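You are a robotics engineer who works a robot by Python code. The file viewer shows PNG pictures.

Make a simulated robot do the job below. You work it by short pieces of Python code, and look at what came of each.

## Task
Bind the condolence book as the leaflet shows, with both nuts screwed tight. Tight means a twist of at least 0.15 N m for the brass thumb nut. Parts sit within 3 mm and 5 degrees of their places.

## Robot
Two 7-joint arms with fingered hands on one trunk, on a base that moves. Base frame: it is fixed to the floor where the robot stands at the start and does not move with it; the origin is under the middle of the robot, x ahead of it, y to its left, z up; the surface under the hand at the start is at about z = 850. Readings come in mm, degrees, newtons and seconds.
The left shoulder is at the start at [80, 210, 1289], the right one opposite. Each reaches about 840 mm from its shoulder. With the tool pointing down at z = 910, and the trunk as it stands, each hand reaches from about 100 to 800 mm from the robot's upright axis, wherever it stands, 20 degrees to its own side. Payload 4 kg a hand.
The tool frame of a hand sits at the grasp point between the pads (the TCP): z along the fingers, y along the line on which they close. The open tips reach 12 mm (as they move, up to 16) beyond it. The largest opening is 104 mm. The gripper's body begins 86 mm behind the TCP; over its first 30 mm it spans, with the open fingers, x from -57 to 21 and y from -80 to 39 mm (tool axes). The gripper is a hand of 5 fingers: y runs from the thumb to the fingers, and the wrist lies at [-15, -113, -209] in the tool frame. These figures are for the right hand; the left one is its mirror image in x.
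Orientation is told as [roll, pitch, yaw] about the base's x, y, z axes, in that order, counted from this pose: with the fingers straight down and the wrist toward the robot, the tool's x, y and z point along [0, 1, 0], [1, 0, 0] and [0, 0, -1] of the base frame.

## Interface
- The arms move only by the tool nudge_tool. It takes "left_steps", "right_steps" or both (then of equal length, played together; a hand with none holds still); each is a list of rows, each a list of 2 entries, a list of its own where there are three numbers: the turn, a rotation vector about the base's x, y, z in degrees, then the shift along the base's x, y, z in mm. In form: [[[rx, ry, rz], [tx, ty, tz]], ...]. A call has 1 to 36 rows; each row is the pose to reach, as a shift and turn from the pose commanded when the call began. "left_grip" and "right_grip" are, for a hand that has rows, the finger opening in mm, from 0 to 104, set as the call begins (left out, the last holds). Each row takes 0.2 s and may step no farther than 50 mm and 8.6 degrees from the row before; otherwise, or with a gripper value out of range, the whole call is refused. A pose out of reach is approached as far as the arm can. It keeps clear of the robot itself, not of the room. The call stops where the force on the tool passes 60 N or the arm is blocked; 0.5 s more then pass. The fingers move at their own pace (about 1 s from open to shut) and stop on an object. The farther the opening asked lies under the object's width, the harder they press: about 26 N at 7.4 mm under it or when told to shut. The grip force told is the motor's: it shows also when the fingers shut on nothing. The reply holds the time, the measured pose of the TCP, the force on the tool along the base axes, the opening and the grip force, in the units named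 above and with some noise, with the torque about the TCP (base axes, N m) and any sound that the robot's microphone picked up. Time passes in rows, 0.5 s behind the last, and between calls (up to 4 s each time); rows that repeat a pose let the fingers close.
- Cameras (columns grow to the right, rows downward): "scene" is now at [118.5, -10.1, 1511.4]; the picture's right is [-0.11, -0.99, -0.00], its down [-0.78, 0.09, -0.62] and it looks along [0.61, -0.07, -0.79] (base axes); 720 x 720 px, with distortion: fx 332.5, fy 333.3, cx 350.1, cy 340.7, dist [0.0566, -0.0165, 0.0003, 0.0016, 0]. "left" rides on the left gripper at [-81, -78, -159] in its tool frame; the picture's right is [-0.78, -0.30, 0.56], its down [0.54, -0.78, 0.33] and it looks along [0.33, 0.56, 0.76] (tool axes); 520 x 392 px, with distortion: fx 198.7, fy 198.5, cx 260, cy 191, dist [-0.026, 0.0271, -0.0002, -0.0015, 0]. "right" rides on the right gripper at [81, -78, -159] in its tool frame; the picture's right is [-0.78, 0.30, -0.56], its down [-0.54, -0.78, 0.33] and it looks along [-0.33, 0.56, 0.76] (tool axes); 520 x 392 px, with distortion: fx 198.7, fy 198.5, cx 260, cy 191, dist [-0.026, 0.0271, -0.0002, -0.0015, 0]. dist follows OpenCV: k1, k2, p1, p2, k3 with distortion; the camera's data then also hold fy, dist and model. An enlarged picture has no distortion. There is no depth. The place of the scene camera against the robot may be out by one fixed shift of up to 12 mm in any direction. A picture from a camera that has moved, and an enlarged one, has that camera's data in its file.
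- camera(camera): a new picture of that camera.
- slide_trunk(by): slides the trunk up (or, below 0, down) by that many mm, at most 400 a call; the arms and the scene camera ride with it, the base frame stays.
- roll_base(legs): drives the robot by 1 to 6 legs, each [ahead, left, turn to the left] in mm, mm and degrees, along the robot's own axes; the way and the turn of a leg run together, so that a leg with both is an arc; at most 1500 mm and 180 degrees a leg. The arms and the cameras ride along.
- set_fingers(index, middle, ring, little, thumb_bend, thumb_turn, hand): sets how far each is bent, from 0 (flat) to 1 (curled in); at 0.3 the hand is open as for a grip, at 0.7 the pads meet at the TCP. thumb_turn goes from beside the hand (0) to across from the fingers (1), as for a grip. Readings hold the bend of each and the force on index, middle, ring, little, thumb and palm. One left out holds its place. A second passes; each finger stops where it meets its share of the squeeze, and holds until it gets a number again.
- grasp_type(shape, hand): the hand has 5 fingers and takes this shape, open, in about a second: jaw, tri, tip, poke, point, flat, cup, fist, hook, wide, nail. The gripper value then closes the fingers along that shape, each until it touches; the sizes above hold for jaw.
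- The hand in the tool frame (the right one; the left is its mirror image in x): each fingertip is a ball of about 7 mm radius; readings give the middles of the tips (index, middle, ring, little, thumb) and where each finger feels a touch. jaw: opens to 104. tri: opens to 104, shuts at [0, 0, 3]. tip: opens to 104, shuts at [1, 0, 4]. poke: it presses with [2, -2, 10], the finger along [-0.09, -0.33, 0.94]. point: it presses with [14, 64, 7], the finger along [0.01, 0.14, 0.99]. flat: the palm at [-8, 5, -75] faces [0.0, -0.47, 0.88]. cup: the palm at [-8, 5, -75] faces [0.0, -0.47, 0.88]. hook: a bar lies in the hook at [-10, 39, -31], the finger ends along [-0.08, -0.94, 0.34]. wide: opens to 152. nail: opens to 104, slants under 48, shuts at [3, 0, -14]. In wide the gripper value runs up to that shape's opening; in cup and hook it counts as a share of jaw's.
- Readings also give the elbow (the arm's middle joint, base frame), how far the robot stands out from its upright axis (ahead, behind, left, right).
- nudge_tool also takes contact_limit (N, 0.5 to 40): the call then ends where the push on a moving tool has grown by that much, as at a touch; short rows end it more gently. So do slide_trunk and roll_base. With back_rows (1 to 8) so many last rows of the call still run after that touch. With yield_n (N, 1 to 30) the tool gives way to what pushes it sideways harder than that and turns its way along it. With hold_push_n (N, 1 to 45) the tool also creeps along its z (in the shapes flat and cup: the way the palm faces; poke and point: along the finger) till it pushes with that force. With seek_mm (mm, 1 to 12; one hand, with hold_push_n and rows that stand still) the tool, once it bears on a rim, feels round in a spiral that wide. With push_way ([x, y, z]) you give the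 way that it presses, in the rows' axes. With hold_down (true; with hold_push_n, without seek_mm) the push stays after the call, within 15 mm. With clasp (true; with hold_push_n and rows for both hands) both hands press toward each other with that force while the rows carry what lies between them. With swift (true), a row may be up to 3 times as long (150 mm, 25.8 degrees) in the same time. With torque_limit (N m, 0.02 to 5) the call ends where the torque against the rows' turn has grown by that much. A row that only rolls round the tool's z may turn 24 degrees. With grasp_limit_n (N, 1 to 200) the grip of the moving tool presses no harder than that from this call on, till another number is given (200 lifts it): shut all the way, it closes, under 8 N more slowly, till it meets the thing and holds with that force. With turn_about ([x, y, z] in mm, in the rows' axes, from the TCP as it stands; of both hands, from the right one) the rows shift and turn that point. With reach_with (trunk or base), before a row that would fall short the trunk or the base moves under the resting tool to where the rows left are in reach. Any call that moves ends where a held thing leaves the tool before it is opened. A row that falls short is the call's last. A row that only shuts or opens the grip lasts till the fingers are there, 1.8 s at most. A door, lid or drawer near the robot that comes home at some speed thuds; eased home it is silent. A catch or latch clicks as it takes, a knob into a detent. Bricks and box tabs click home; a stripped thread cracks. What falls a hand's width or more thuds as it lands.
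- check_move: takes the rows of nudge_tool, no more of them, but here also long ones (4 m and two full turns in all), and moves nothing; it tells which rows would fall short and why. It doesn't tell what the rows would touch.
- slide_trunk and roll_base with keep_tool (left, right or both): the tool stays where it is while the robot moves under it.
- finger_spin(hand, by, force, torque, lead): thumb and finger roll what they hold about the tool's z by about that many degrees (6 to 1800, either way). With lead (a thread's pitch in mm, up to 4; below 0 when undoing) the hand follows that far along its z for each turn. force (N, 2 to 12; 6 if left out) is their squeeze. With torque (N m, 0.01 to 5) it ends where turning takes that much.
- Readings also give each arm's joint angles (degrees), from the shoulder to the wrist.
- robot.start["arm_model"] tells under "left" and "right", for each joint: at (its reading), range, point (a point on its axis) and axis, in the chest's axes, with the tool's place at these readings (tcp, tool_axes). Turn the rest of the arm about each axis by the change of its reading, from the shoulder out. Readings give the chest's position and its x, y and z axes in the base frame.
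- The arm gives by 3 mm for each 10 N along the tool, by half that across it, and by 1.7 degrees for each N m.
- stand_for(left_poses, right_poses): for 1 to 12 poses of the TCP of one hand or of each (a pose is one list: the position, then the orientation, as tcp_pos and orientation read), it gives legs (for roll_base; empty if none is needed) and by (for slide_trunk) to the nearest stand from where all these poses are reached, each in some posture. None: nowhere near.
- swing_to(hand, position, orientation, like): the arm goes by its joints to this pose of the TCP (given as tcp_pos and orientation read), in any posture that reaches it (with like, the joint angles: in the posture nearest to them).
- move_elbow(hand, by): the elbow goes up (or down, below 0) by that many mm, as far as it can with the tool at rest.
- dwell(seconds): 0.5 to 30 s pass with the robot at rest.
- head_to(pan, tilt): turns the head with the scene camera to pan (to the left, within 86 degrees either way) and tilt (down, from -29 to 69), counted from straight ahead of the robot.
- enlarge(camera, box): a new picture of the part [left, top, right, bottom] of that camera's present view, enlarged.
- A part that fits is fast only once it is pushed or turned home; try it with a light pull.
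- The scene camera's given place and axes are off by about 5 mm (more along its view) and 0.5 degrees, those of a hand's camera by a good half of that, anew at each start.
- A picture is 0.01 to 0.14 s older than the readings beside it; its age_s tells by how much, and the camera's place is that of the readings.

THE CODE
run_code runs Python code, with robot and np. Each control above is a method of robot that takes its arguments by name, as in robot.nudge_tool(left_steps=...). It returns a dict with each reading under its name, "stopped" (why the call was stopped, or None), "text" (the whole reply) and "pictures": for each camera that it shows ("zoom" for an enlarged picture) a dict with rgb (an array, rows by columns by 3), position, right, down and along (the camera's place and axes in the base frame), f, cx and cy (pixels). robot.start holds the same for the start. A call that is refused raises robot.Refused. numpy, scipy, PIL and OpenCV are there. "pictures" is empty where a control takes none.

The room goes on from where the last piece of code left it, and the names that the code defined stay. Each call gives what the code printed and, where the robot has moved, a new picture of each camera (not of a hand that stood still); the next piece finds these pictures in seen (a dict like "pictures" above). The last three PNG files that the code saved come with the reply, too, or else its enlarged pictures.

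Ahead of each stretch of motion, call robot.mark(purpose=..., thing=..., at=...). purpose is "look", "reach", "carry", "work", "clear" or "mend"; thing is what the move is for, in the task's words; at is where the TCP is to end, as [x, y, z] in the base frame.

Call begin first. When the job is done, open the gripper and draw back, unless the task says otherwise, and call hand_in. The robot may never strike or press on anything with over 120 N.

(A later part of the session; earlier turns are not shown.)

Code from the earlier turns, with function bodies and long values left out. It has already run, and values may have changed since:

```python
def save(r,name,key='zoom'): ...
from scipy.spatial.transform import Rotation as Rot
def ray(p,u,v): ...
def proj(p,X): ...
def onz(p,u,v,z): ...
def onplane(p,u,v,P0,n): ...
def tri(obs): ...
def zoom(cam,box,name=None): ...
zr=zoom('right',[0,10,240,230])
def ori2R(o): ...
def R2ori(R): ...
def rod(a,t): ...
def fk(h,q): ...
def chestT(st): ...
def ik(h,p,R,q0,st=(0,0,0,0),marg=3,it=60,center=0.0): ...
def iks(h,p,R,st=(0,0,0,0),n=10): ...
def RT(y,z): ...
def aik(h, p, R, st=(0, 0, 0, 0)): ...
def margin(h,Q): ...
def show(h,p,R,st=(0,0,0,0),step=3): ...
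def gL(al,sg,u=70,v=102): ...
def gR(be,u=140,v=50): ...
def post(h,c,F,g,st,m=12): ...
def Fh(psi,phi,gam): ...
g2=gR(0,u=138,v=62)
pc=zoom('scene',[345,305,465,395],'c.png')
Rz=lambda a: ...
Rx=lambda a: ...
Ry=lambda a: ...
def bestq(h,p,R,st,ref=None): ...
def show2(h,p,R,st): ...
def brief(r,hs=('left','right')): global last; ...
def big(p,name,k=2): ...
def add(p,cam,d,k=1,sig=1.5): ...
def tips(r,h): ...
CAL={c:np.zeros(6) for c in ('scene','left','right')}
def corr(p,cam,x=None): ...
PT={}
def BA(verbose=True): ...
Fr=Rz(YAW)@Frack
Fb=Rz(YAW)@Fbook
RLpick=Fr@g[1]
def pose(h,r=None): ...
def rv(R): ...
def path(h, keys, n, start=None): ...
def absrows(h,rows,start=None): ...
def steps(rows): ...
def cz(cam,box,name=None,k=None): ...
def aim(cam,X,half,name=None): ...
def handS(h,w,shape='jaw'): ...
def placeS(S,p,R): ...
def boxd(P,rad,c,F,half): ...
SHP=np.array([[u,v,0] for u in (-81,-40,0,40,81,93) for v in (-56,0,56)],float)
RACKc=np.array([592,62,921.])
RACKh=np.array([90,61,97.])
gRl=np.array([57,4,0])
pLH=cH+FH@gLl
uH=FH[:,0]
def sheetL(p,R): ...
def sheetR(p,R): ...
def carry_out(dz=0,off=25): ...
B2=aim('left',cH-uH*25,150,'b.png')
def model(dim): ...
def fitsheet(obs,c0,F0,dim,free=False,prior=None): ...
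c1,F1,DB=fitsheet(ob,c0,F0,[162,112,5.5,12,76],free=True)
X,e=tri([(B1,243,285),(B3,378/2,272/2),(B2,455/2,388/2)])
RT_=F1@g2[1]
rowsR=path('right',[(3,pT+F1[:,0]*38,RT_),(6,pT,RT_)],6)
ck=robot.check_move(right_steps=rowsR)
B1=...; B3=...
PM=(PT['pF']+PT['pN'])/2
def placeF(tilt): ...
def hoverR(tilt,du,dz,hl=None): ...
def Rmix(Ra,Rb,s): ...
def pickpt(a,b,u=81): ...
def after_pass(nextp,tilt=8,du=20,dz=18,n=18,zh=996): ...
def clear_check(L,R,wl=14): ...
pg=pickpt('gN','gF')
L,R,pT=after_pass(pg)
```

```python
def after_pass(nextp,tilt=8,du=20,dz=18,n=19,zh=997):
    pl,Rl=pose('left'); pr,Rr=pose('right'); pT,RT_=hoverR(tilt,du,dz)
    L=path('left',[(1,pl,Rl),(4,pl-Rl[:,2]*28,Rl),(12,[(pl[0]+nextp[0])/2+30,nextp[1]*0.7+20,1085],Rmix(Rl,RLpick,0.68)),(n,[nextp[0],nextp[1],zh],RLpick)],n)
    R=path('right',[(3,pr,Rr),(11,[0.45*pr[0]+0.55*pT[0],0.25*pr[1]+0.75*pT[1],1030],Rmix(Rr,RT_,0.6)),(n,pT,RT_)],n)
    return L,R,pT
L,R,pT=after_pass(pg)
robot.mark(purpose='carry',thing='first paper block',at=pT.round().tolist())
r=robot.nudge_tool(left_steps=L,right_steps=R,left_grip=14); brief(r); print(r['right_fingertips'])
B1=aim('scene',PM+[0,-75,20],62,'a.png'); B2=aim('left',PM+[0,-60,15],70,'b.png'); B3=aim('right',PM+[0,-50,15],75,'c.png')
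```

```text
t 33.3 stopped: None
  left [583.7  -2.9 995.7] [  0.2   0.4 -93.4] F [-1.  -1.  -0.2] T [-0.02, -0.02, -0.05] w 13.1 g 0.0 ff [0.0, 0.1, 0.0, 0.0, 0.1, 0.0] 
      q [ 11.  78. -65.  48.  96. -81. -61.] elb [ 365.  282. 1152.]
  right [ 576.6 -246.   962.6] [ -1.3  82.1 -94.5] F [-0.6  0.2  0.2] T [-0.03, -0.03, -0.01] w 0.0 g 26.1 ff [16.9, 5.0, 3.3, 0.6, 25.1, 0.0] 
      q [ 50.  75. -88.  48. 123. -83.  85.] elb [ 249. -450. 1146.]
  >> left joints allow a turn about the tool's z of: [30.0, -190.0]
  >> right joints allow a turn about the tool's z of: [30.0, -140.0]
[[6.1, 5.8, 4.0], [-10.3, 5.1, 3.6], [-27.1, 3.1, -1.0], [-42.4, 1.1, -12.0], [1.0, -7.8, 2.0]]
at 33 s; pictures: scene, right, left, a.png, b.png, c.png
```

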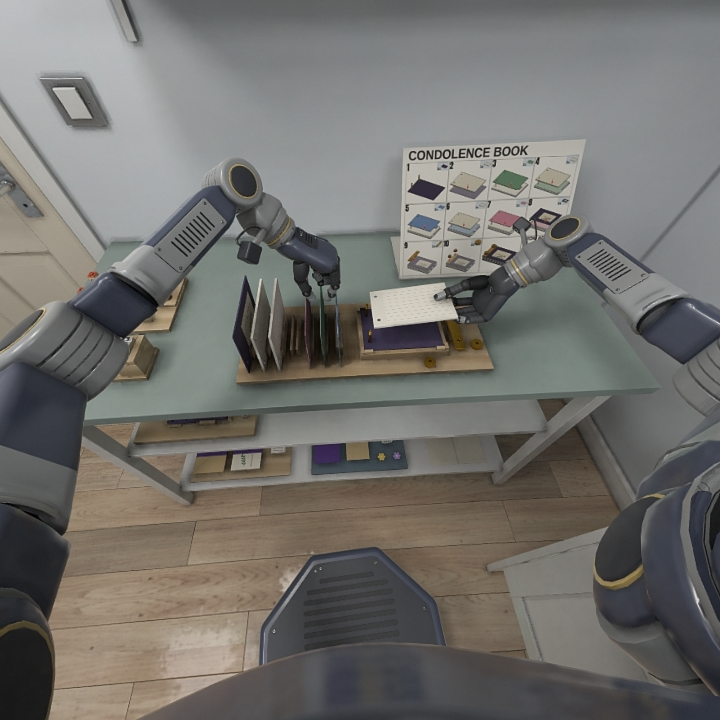

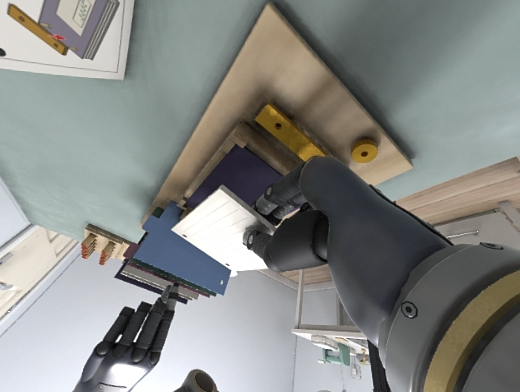

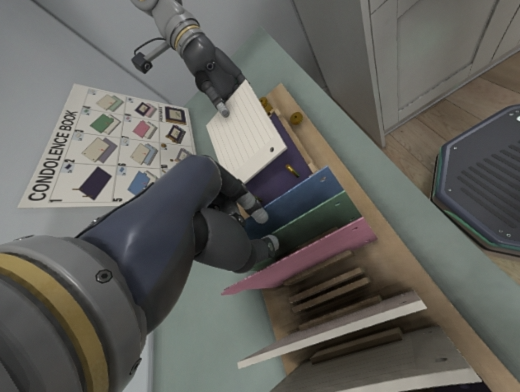

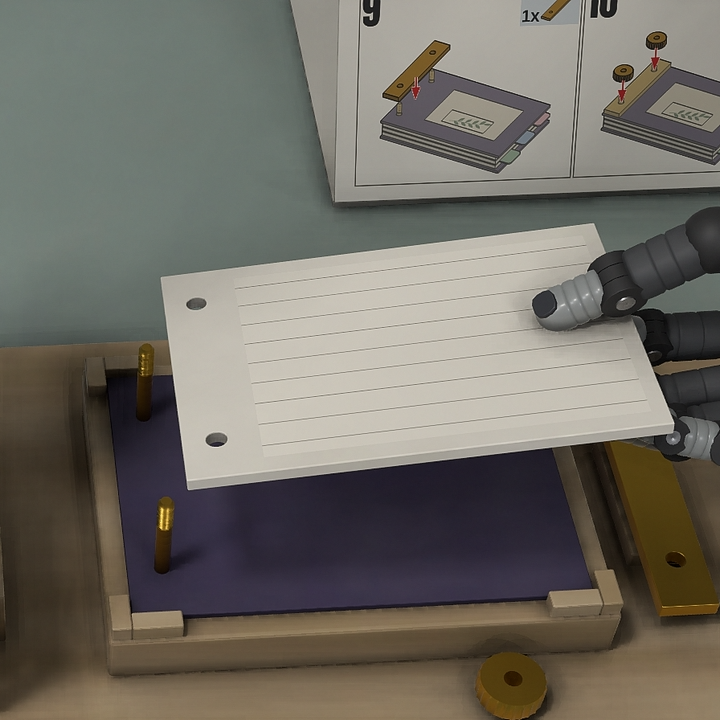

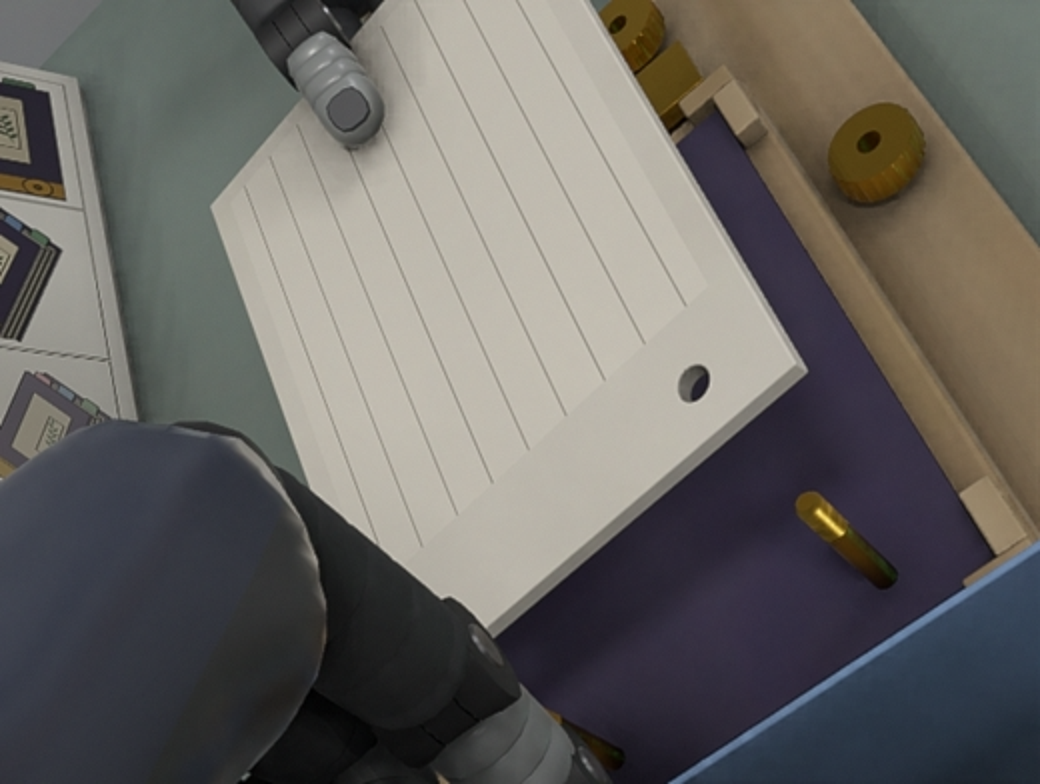

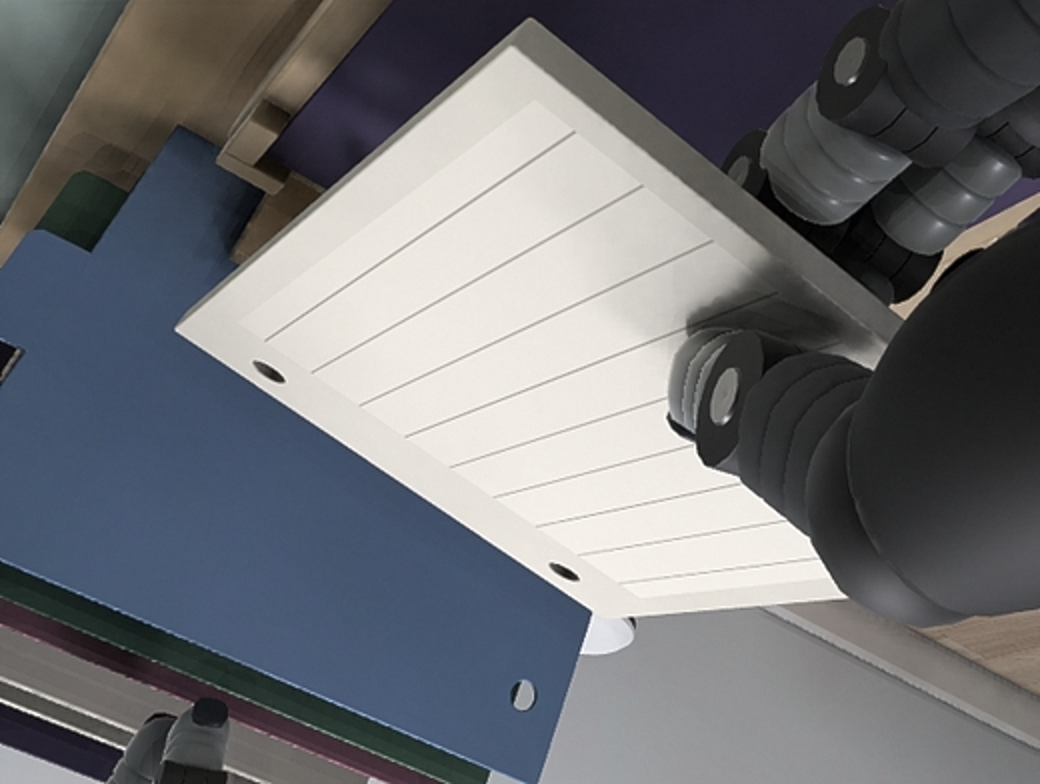

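```python
def uncorr(q,cam):
    x=CAL[cam]; B2_=np.stack([q['right'],q['down'],q['along']],1); B=B2_@Rot.from_rotvec(np.radians(x[3:])).as_matrix().T
    p=dict(q); p.update(position=np.array(q['position'])-B@x[:3],right=B[:,0],down=B[:,1],along=B[:,2]); return p
print(proj(B1,[PT['pF'],PT['pN']]),proj(B2,[PT['pN']])*2+.5,proj(B3,[PT['hb']])*2+.5)
oS=dict(TS=(161,277),TF=(595,223),BF=(674,424),BS=(189,481),HT=(196,304),HB=(216,439))
oL=dict(TF=(211,206),BS=(799,362),BS_=(806,372),HB=(694,384))
oR=dict(TS=(175,328),TF=(513,44),TF_=(531,17),HT=(269,372),HB=(564,571))
raw=[uncorr(B1,'scene'),uncorr(B2,'left'),uncorr(B3,'right')]
add(raw[0],'scene',{**{'s1'+k:v for k,v in oS.items()},'pF':(146,347),'pN':(166,500),'nut1':(513,678)},sig=1)
add(raw[1],'left',{**{'s1'+k:v for k,v in oL.items()},'pN':(809,503),'nut1':(869,142)},k=2,sig=1)
add(raw[2],'right',{**{'s1'+k:v for k,v in oR.items()},'hb':(523,695)},k=2,sig=1)
BA()
B1,B2,B3=corr(raw[0],'scene'),corr(raw[1],'left'),corr(raw[2],'right')
for n in ('pF','pN','s1HT','s1HB','nut1','gN','gF'): print(n,PT[n])
c0,F0=sheetR(*pose('right'))
c1,F1,DB=fitsheet([(B1,1,oS),(B2,2,oL),(B3,2,oR)],c0,F0,[162,112,5,12,76],free=True)
print('rot vs book',rv(Fb.T@F1))
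```

```text
[[146.6 346.8]
 [165.6 499.9]] [[809.2 510.2]] [[536.2 699.7]]
{'scene': [0.4, 1.17, -18.32, 0.06, -0.06, 0.07], 'left': [-3.34, 2.95, -1.06, 0.63, 0.51, -0.52], 'right': [1.86, -0.24, 2.38, 0.06, -0.04, -0.12]} rms 0.5232617045901888
[('right', 'bN', [-0.1, -2.4])]
pF [ 620.4 -104.7  926.7]
pN [ 544.2 -100.6  926.8]
s1HT [ 621.  -122.6  946.9]
s1HB [ 546.  -117.2  955.9]
nut1 [ 487.1 -221.5  878. ]
gN [504.4   2.  975.2]
gF [666.6  -7.2 975.8]
fit rms 0.72 shift(local) [0.5 2.9 3. ] rot(local) [-6.5  1.1 -0.4] dim [162.9 113.7   4.1  11.3  75.6]
rot vs book [-6.7 -6.8 -0.8]
at 33 s; pictures: none, as the robot has not moved
```

```python
DB=[162.5,113,4.6,11.5,76]
pNn,e=tri([(B1,166,500),(B2,809/2-.25,503/2-.25)]); hB,e2=tri([(B1,216,439),(B2,694/2-.25,384/2-.25)]); print(pNn,e,hB,e2, c1+F1@model(DB)['HB'])
print(onz(B1,146,347,pNn[2]))
PM=(PT['pF']+PT['pN'])/2; YAWP=np.degrees(np.arctan2(*(PT['pF']-PT['pN'])[[1,0]])); print(PM,YAWP)
def grip_of(c,F,dim):
    p,R=pose('right'); return R.T@(c+F@np.array([-dim[0]/2+dim[3],0,-dim[2]/2])-p),R.T@F   # hole middle (underside) and sheet axes in the tool frame
def tcp_for(G,hole,tilt):
    R=placeF(tilt)@G[1].T; return np.array(hole)-R@G[0],R
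G=grip_of(c1,F1,DB)
pT,RT_=tcp_for(G,PM+[0,0,3],8); print(pT,R2ori(RT_))
p0,Rr=pose('right')
rows=path('right',[(4,[pT[0],pT[1],pT[2]+6],RT_),(6,pT,RT_)],6); print(steps(rows))
robot.mark(purpose='carry',thing='first paper block',at=(pT-[0,0,18]).round().tolist())
r=robot.nudge_tool(right_steps=rows); brief(r,['right'])
def look3():
    return aim('scene',PM+[0,-75,10],60,'a.png'),aim('left',PM+[-15,-25,0],50,'b.png'),aim('right',PM+[0,-50,5],75,'c.png')
B1,B2,B3=look3()
```

```text
[ 543.7 -100.4  927.4] [0.2, 0.2] [ 545.7 -117.1  956.2] [0.3, 0.3] [ 545.7 -117.4  956.1]
[ 619.8 -104.3  927.4]
[ 582.3 -102.7  926.7] -3.0583843072455745
[ 577.  -227.5  947.9] [ 35.1  78.8 -57.3]
(np.float64(7.0), np.float64(2.3))
t 34.8 stopped: None
  right [ 576.7 -227.5  946.4] [ 35.   78.8 -57.4] F [ 0.1 -0.5  0.8] T [-0.06, -0.01, 0.01] w 0.0 g 26.2 ff [17.0, 5.0, 2.7, 1.0, 25.1, 0.1] 
      q [ 52.  74. -90.  54. 121. -75.  83.] elb [ 242. -448. 1136.]
  >> right joints allow a turn about the tool's z of: [40.0, -140.0]
at 35 s; pictures: scene, right, a.png, b.png, c.png
```

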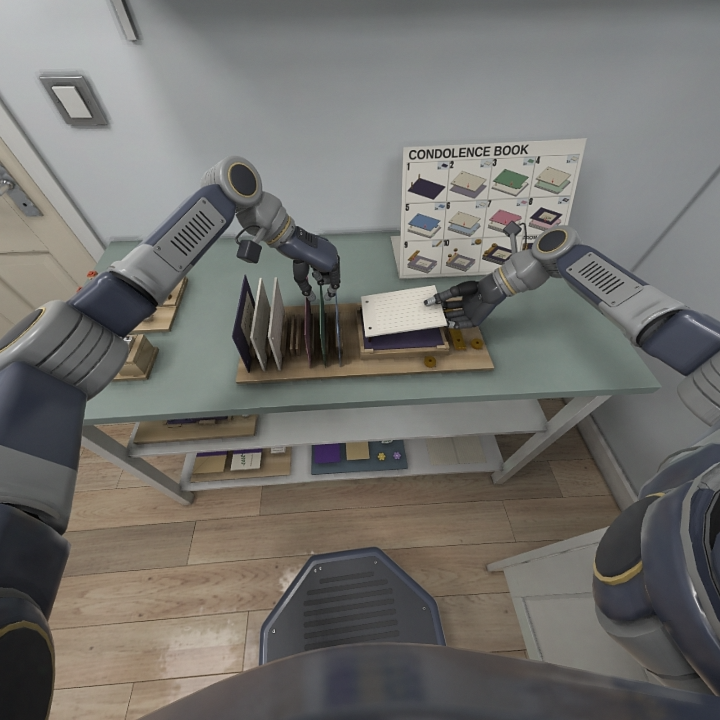

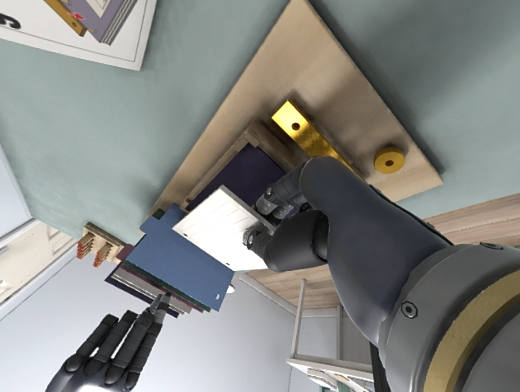

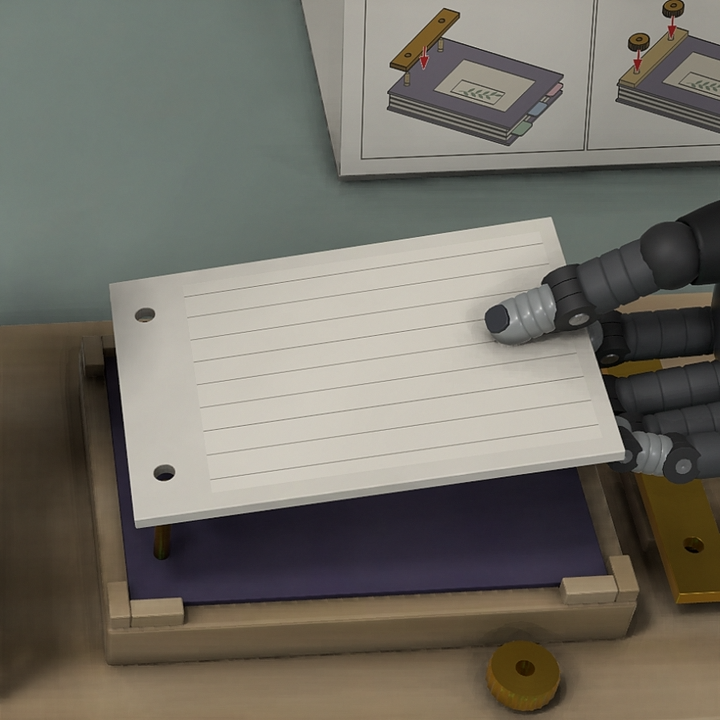

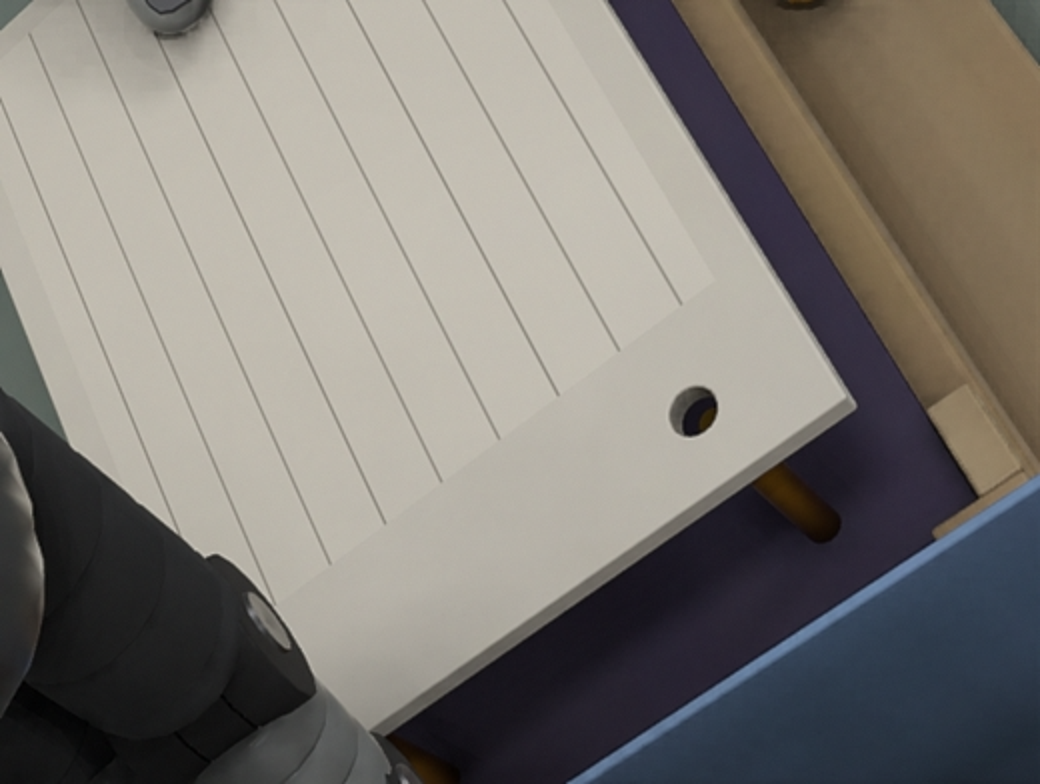

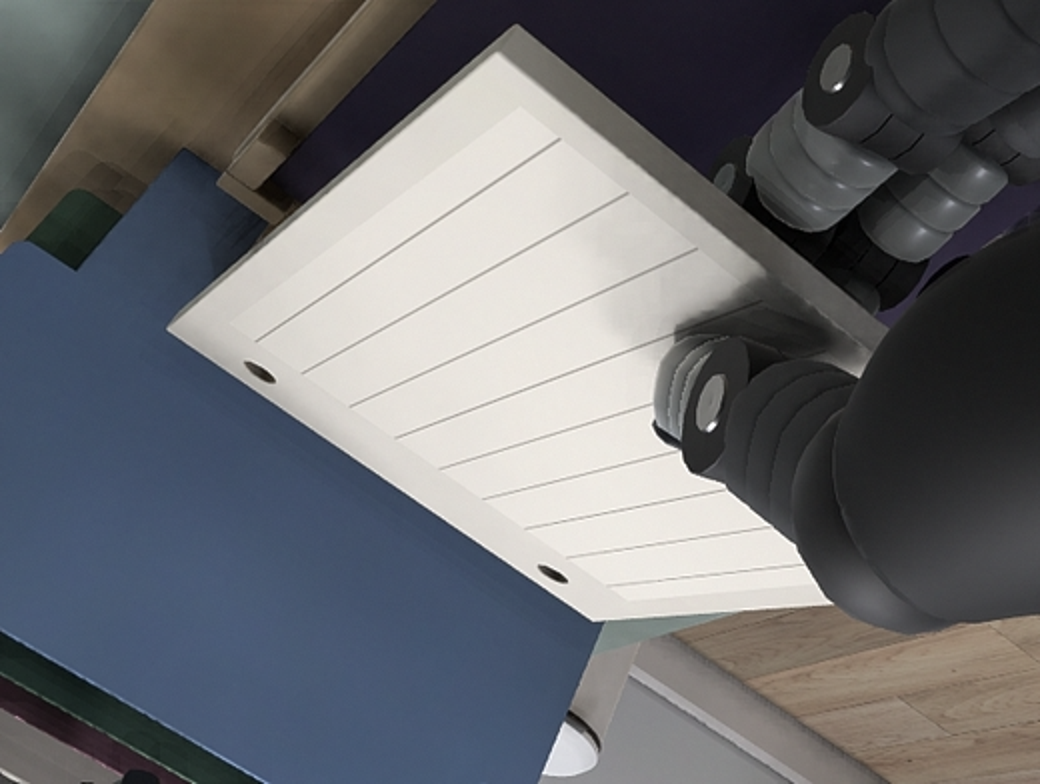

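```python
PN=np.array([543.7,-100.4,927.4]); PF=np.array([619.8,-104.3,927.4]); PM=(PN+PF)/2
def resid(c,F,dim):
    M=model(dim); a=c+F@M['HB_']-PN; b=c+F@M['HT_']-PF; print('near hole - tip',a,' far hole - tip',b,' rot',rv(Fb.T@F)); return (a+b)/2
oS=dict(TS=(109,284),TF=(551,217),BF=(625,450),BS=(135,520),HT=(145,315),HB=(164,472))
oL=dict(BS=(850,397),BS_=(857,406),HB=(693,411))
oR=dict(TS=(166,329),TF=(499,51),TF_=(517,24),HT=(260,373),HB=(553,574),BS=(593,622))
c0,F0=sheetR(*pose('right'))
c1,F1,_=fitsheet([(B1,1,oS),(B2,2,oL),(B3,2,oR)],c0,F0,DB); d=resid(c1,F1,DB)
print(tri([(B1,164,472),(B2,693/2-.25,411/2-.25)])[0]-PN)
c2,F2,_=fitsheet([(B1,1,oS),(B2,2,oL)],c0,F0,DB); d=resid(c2,F2,DB)
```

```text
fit rms 1.0 shift(local) [0.6 2.8 3.6] rot(local) [-7.2  0.5 -0.5] dim [162.5 113.    4.6  11.5  76. ]
near hole - tip [0.4 0.  1.1]  far hole - tip [ 0.2 -0.8  0.3]  rot [-0.6 -8.6 -0.2]
[1.  0.5 5.5]
fit rms 0.83 shift(local) [0.5 3.2 3.6] rot(local) [-6.8  0.4 -0.3] dim [162.5 113.    4.6  11.5  76. ]
near hole - tip [ 0.6 -0.2  0.8]  far hole - tip [ 0.4 -0.6  0.4]  rot [-0.3 -8.7  0. ]
at 35 s; pictures: none, as the robot has not moved
```

```python
def rel(h,keys,n):
    p0,Rr=pose(h); return path(h,[(k,p0+np.array(d),Rr) for k,d in keys],n)
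robot.mark(purpose='carry',thing='first paper block',at=[576,-227,932])
r=robot.nudge_tool(right_steps=rel('right',[(1,[-0.4,0.3,-1.5]),(5,[-0.5,0.4,-14])],5),contact_limit=3); brief(r,['right'])
B1,B2,B3=look3()
```

```text
t 36.2 stopped: None
  right [ 576.3 -227.2  934.3] [ 35.   78.8 -57.4] F [1.2 0.1 0.1] T [-0.05, -0.04, 0.01] w 0.0 g 25.8 ff [17.2, 4.8, 2.8, 0.9, 25.2, 0.1] 
      q [ 52.  72. -90.  54. 120. -74.  82.] elb [ 240. -446. 1131.]
  >> right joints allow a turn about the tool's z of: [40.0, -130.0]
at 36 s; pictures: scene, right, a.png, b.png, c.png
```

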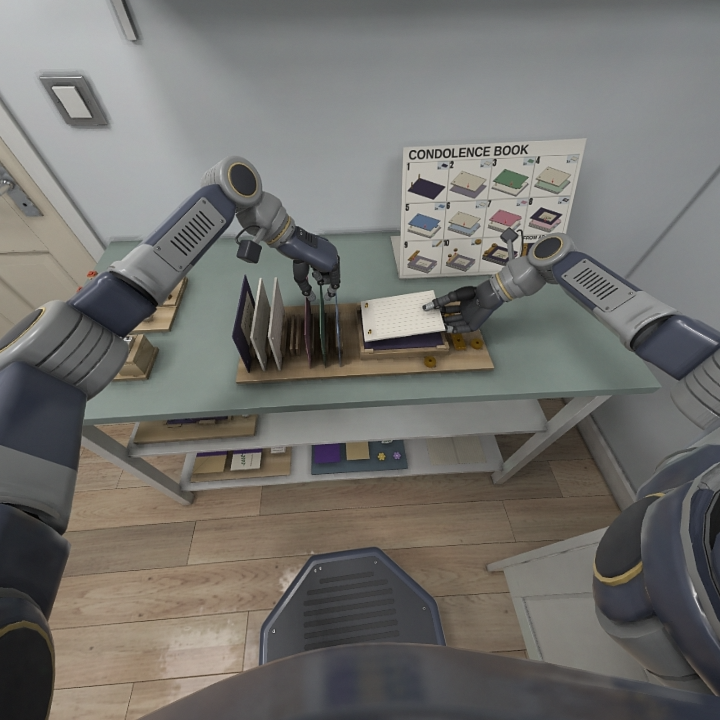

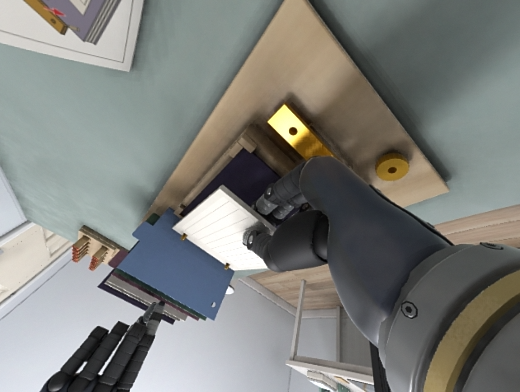

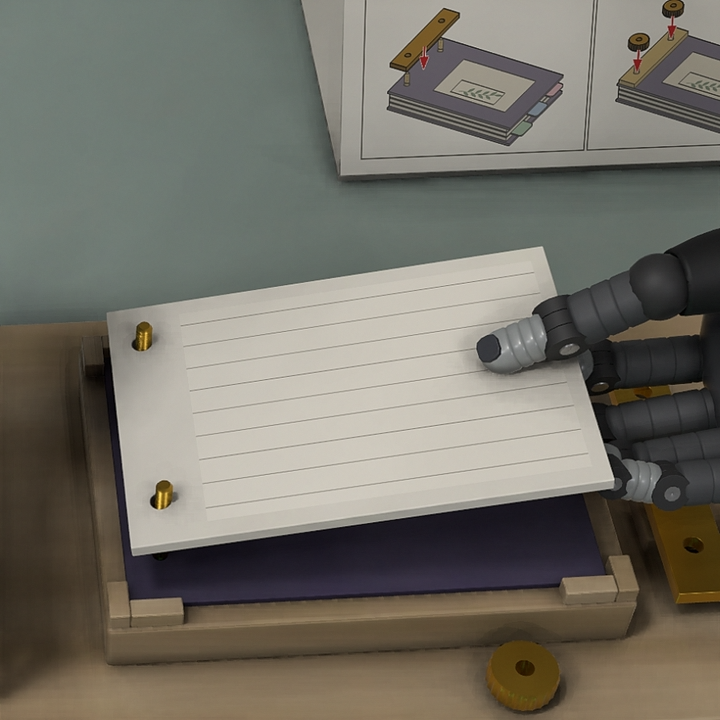

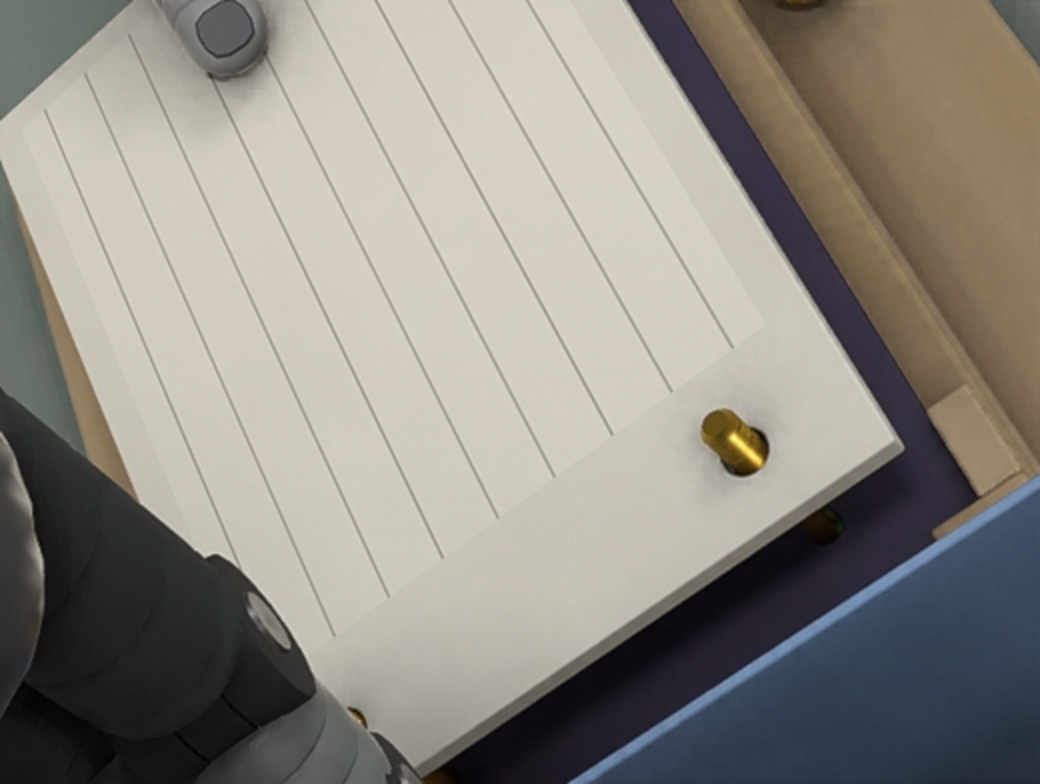

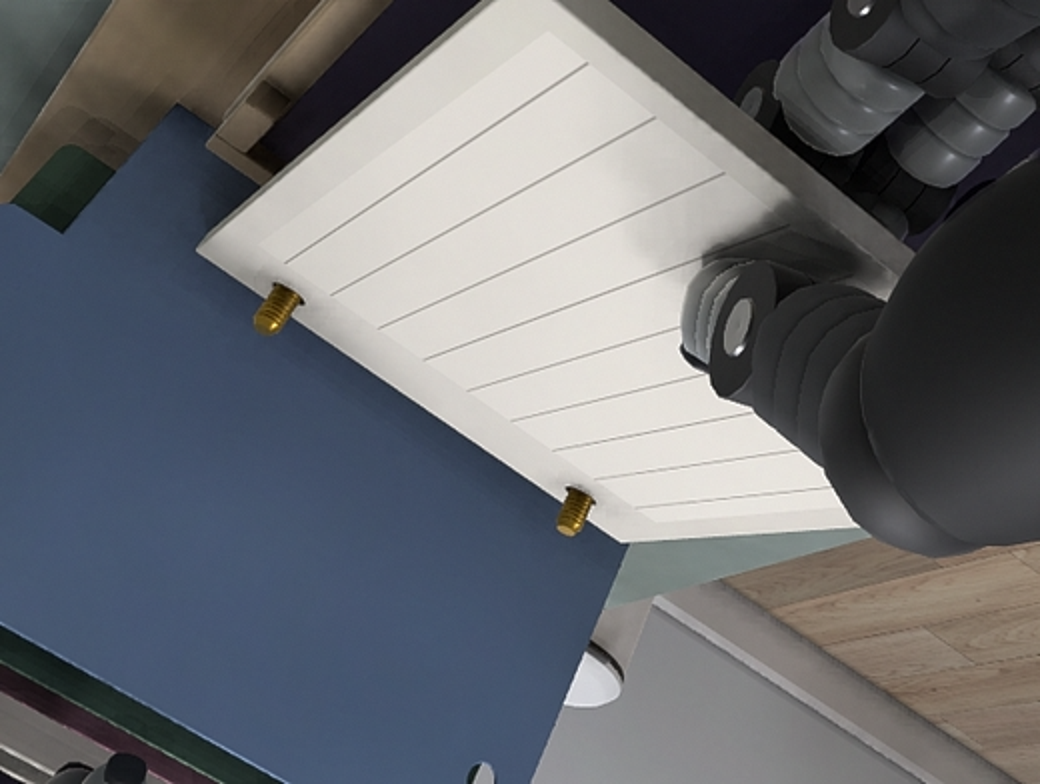

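```python
zr2=dict(zr); 
Sr=corr(seen['right'],'right')
print('bar far hole',tri([(corr(pc,'scene'),594,258),(Sr,293,131)]))
print('nut2',tri([(corr(seen['scene'],'scene'),477.5,342.5),(Sr,393.5,169.5)]))
hbn=onz(corr(pc,'scene'),639,408,882); print('bar near hole',hbn)
print('post base',onplane(B1,162,556,PN,[1,0,0]), onplane(B2,826/2,527/2,PN,[0,1,0]))
p0,Rr=pose('right'); P,rad=placeS(handS('right',0),p0,Rr); print(np.c_[P,P[:,2]-rad][np.argsort(P[:,2]-rad)[:8]])
aim('right',p0+[0,-30,-30],60,'a.png'); aim('scene',p0+[0,-30,-30],45,'b.png');
```

```text
bar far hole (array([ 609.6, -300.3,  878.5]), [0.8, 0.8])
nut2 (array([ 523.4, -335.2,  876.1]), [0.9, 0.9])
bar near hole [ 530.3 -295.1  882. ]
post base [ 543.7 -101.   886.8] [ 543.2 -100.4  889.1]
[[ 551.9 -264.1  899.1  890.1]
 [ 536.3 -275.4  899.3  890.3]
 [ 567.9 -260.7  900.3  891.3]
 [ 534.6 -292.9  910.2  900.2]
 [ 549.8 -287.4  910.9  900.9]
 [ 551.5 -239.1  909.2  901.2]
 [ 536.  -250.5  909.4  901.4]
 [ 567.6 -235.7  910.3  902.3]]
at 36 s; pictures: a.png, b.png
```

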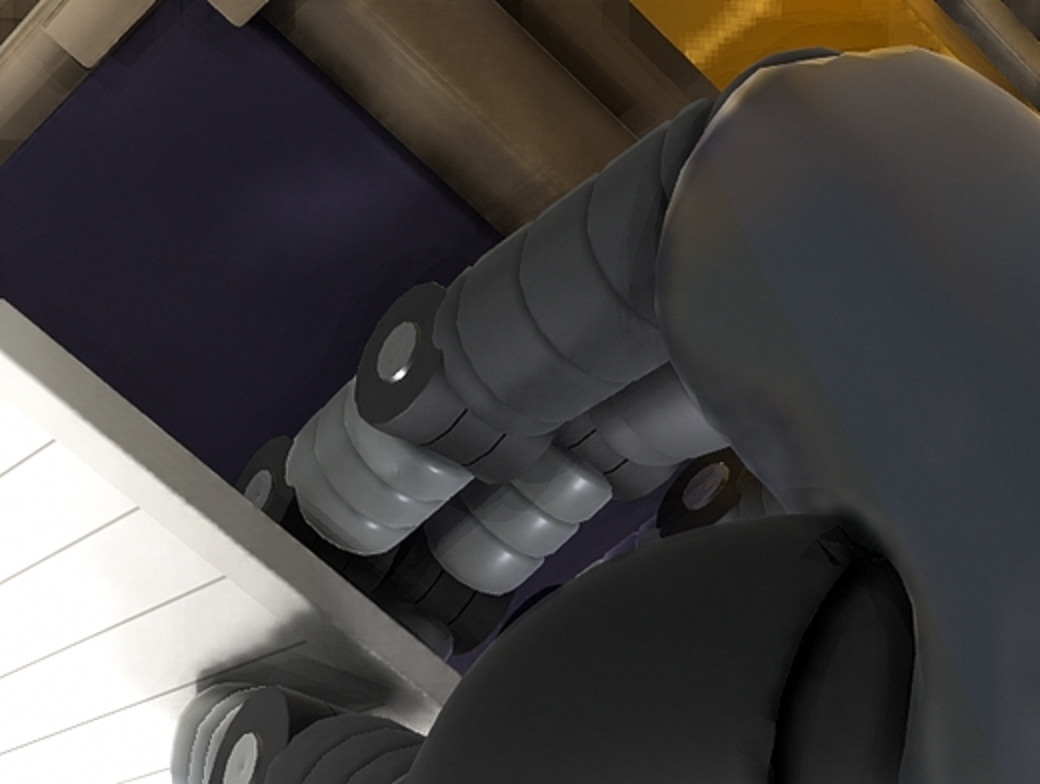

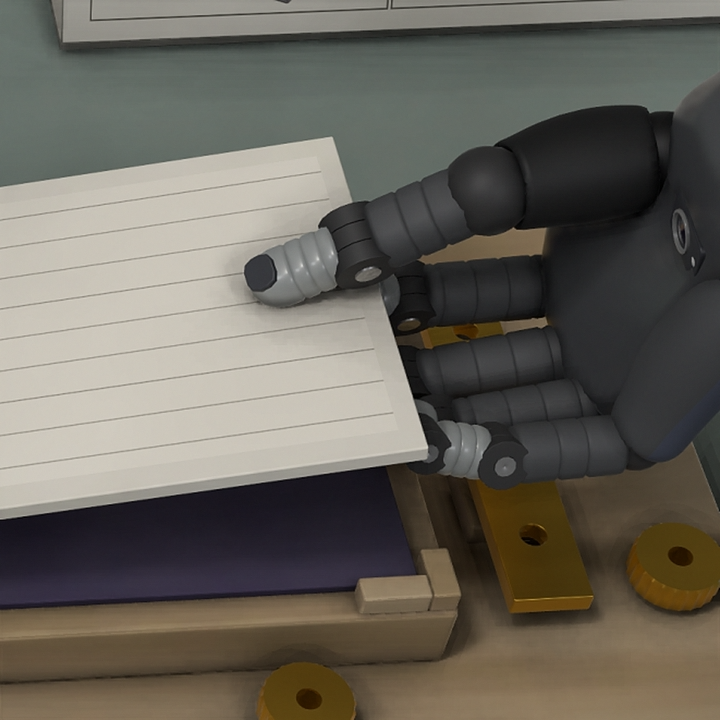

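```python
uB=Fb[:,0]
def release_rows(n=8,out=56,dz=0,pitch=4):
    p0,Rr=pose('right'); Rp=rod(Fb[:,1],np.radians(-pitch))@Rr
    return path('right',[(2,p0,Rr),(n,p0+uB*out+[0,0,dz],Rp)],n)
R=release_rows(); print(absrows('right',R)[-1][1][:,2],pose('right')[1][:,2])
L=path('left',[(3,[585,-3.2,988],RLpick),(8,[585,-3.2,966.5],RLpick)],8)
robot.mark(purpose='clear',thing='first paper block',at=(pose('right')[0]+uB*56).round().tolist())
r=robot.nudge_tool(right_steps=R,right_grip=10,left_steps=L,left_grip=8); brief(r)
B1=aim('scene',PM+[0,-75,-15],60,'a.png'); B2=aim('scene',[585,0,975],45,'b.png'); B3=aim('right',PM+[0,-70,-25],90,'c.png')
```

```text
[ 0.   1.  -0.2] [ 0.1  1.  -0.2]
t 38.1 stopped: None
  left [585.6  -3.7 968.2] [  0.1   0.1 -93.5] F [ 0.2 -0.6 -0.7] T [0.0, 0.03, -0.01] w 7.7 g 0.2 ff [0.0, 0.1, 0.0, 0.1, 0.0, 0.1] 
      q [ 11.  76. -68.  47.  97. -78. -63.] elb [ 360.  281. 1141.]
  right [ 573.8 -283.8  934.6] [ 25.9  75.4 -66.2] F [-0.1  0.2 -1.3] T [0.01, -0.01, -0.01] w 9.9 g 0.1 ff [0.1, 0.1, 0.0, 0.0, 0.0, 0.0] 
      q [ 54.  75. -90.  48. 120. -79.  77.] elb [ 236. -454. 1139.]
  >> left joints allow a turn about the tool's z of: [30.0, -190.0]
  >> right joints allow a turn about the tool's z of: [30.0, -120.0]
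at 38 s; pictures: scene, right, left, a.png, b.png, c.png
```

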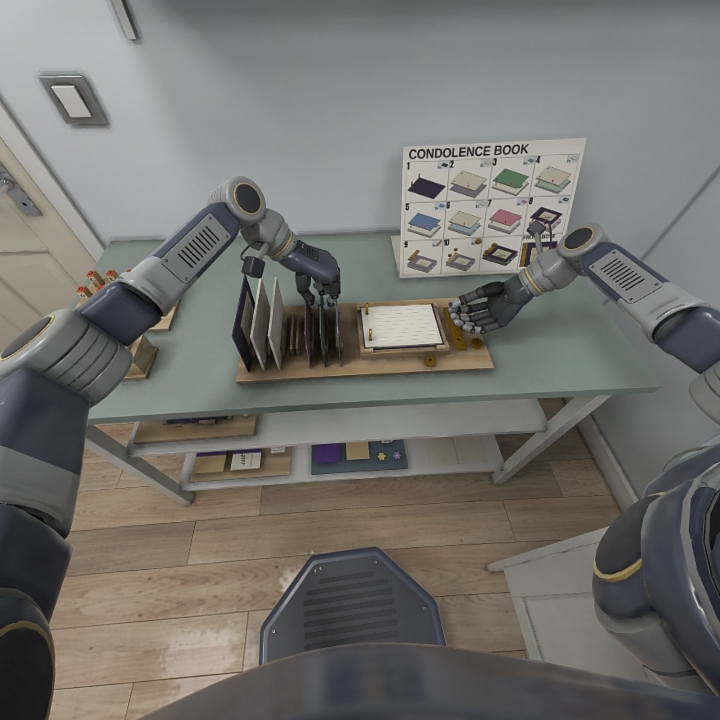

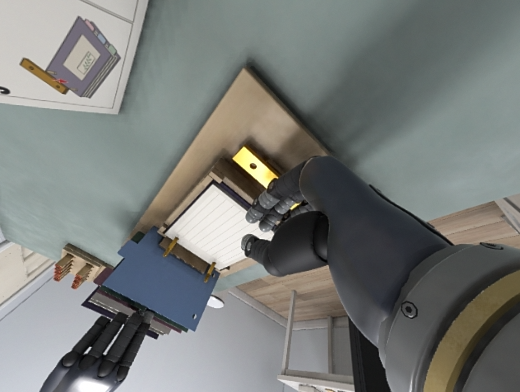

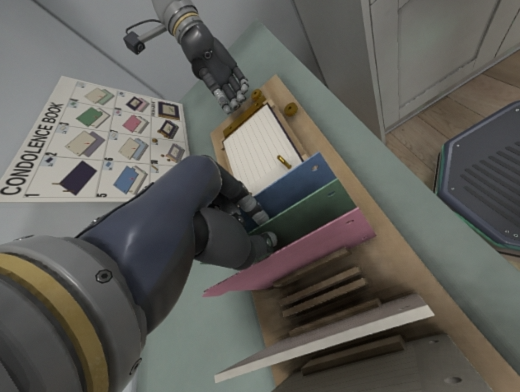

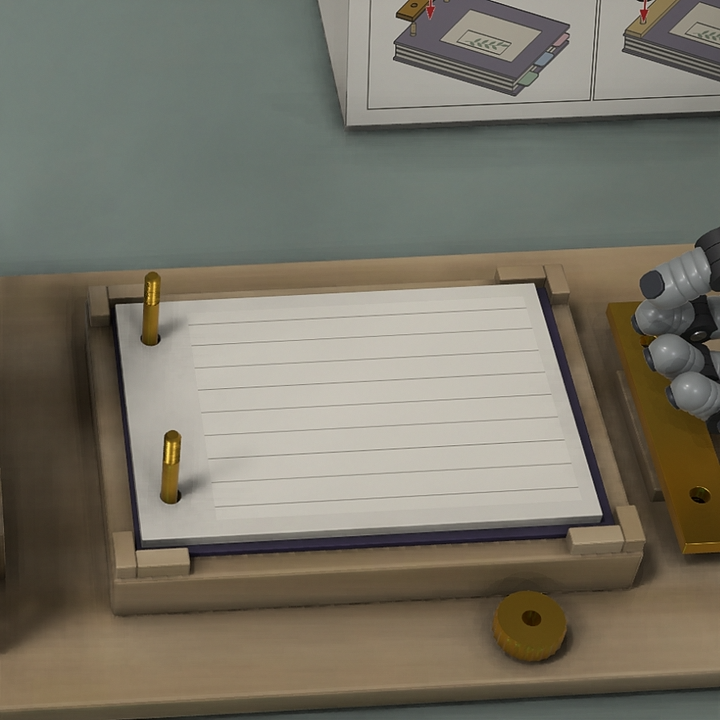

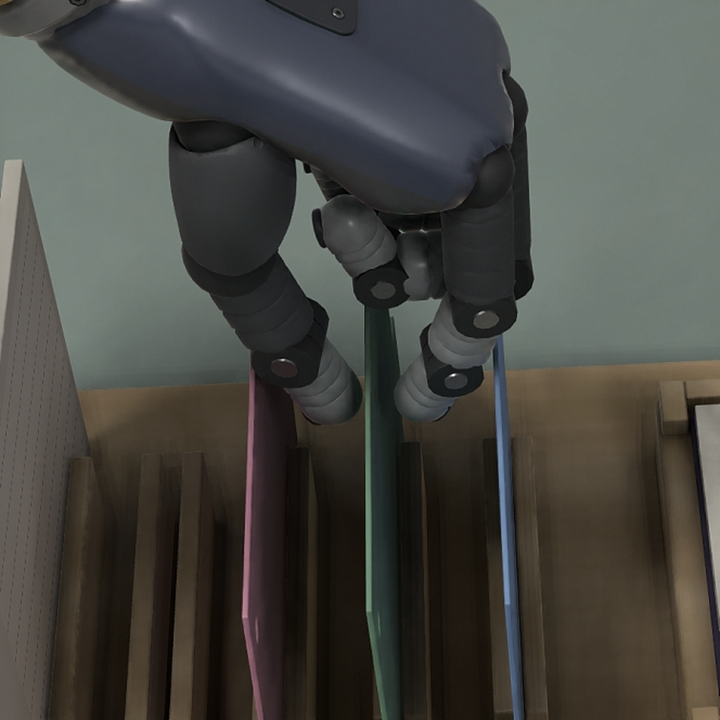

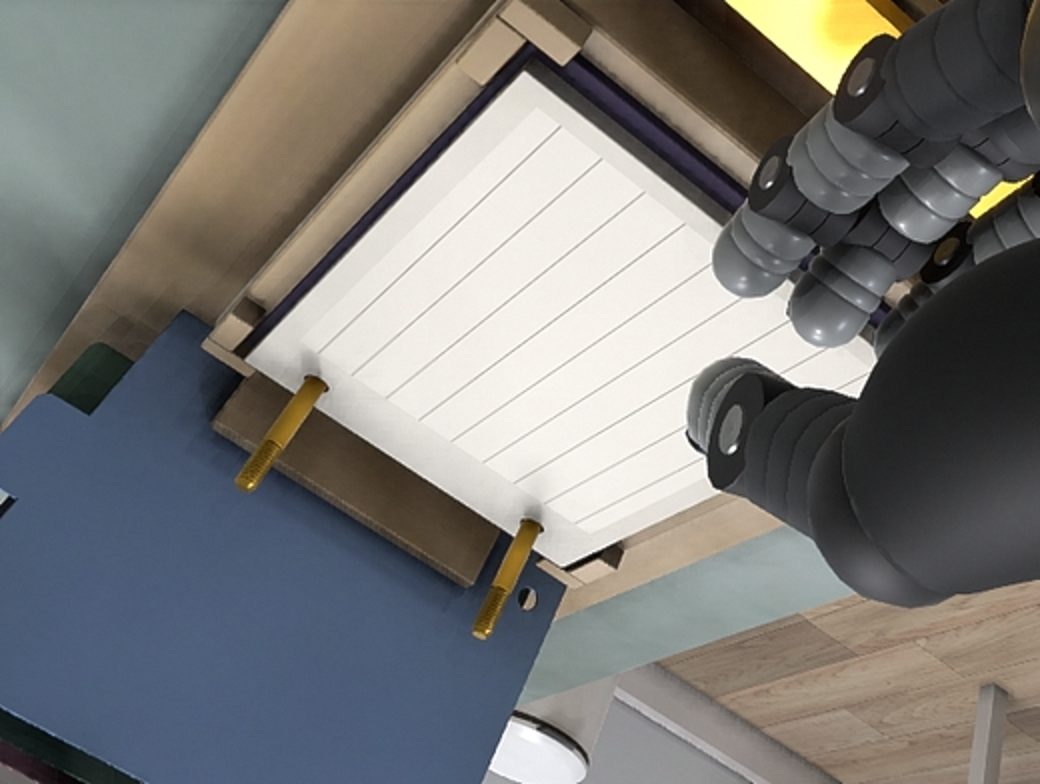

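```python
def lz(name): return cz('left',[225,160,365,265],name)
Z0_=lz('a.png')
robot.mark(purpose='reach',thing='green divider',at=[585,-4,967])
r=robot.nudge_tool(left_steps=[[[0,0,0],[0,0,-1.5]]],left_grip=0); brief(r,['left']); print(r['left_fingertips'])
Z1_=lz('b.png')
robot.mark(purpose='carry',thing='green divider',at=(pLH-uH*25).round().tolist())
r=robot.nudge_tool(left_steps=rel('left',[(4,[0,0,26])],4)); brief(r,['left']); print(r['left_fingertips'])
Z2_=lz('c.png')
```

```text
t 38.8 stopped: None
  left [586.8  -3.7 966.1] [  0.1   0.  -93.5] F [ 0.2 -0.5  1.1] T [0.02, 0.01, -0.03] w 0.3 g 12.7 ff [2.0, 0.1, 0.0, 0.2, 2.0, 0.1] 
      q [ 11.  76. -67.  47.  97. -78. -63.] elb [ 361.  283. 1137.]
  >> left joints allow a turn about the tool's z of: [30.0, -190.0]
[[-0.8, 6.3, 5.2], [8.8, -3.3, -47.0], [25.3, -6.7, -56.6], [37.6, -7.9, -61.8], [-0.4, -6.7, 4.4]]
t 40.1 stopped: None
  left [585.8  -3.5 991.9] [  0.1   0.  -93.5] F [-0.5  0.3 -0.5] T [-0.02, 0.04, 0.0] w 0.3 g 18.0 ff [17.0, 0.1, 0.1, 0.1, 16.7, 0.0] 
      q [ 11.  78. -66.  48.  97. -80. -61.] elb [ 364.  284. 1146.]
  >> left joints allow a turn about the tool's z of: [30.0, -190.0]
[[-1.2, 6.1, 3.9], [7.8, -2.4, -56.8], [25.5, -5.8, -64.3], [35.6, -6.9, -68.7], [-0.6, -3.0, 2.5]]
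at 40 s; pictures: scene, left, a.png, b.png, c.png
```

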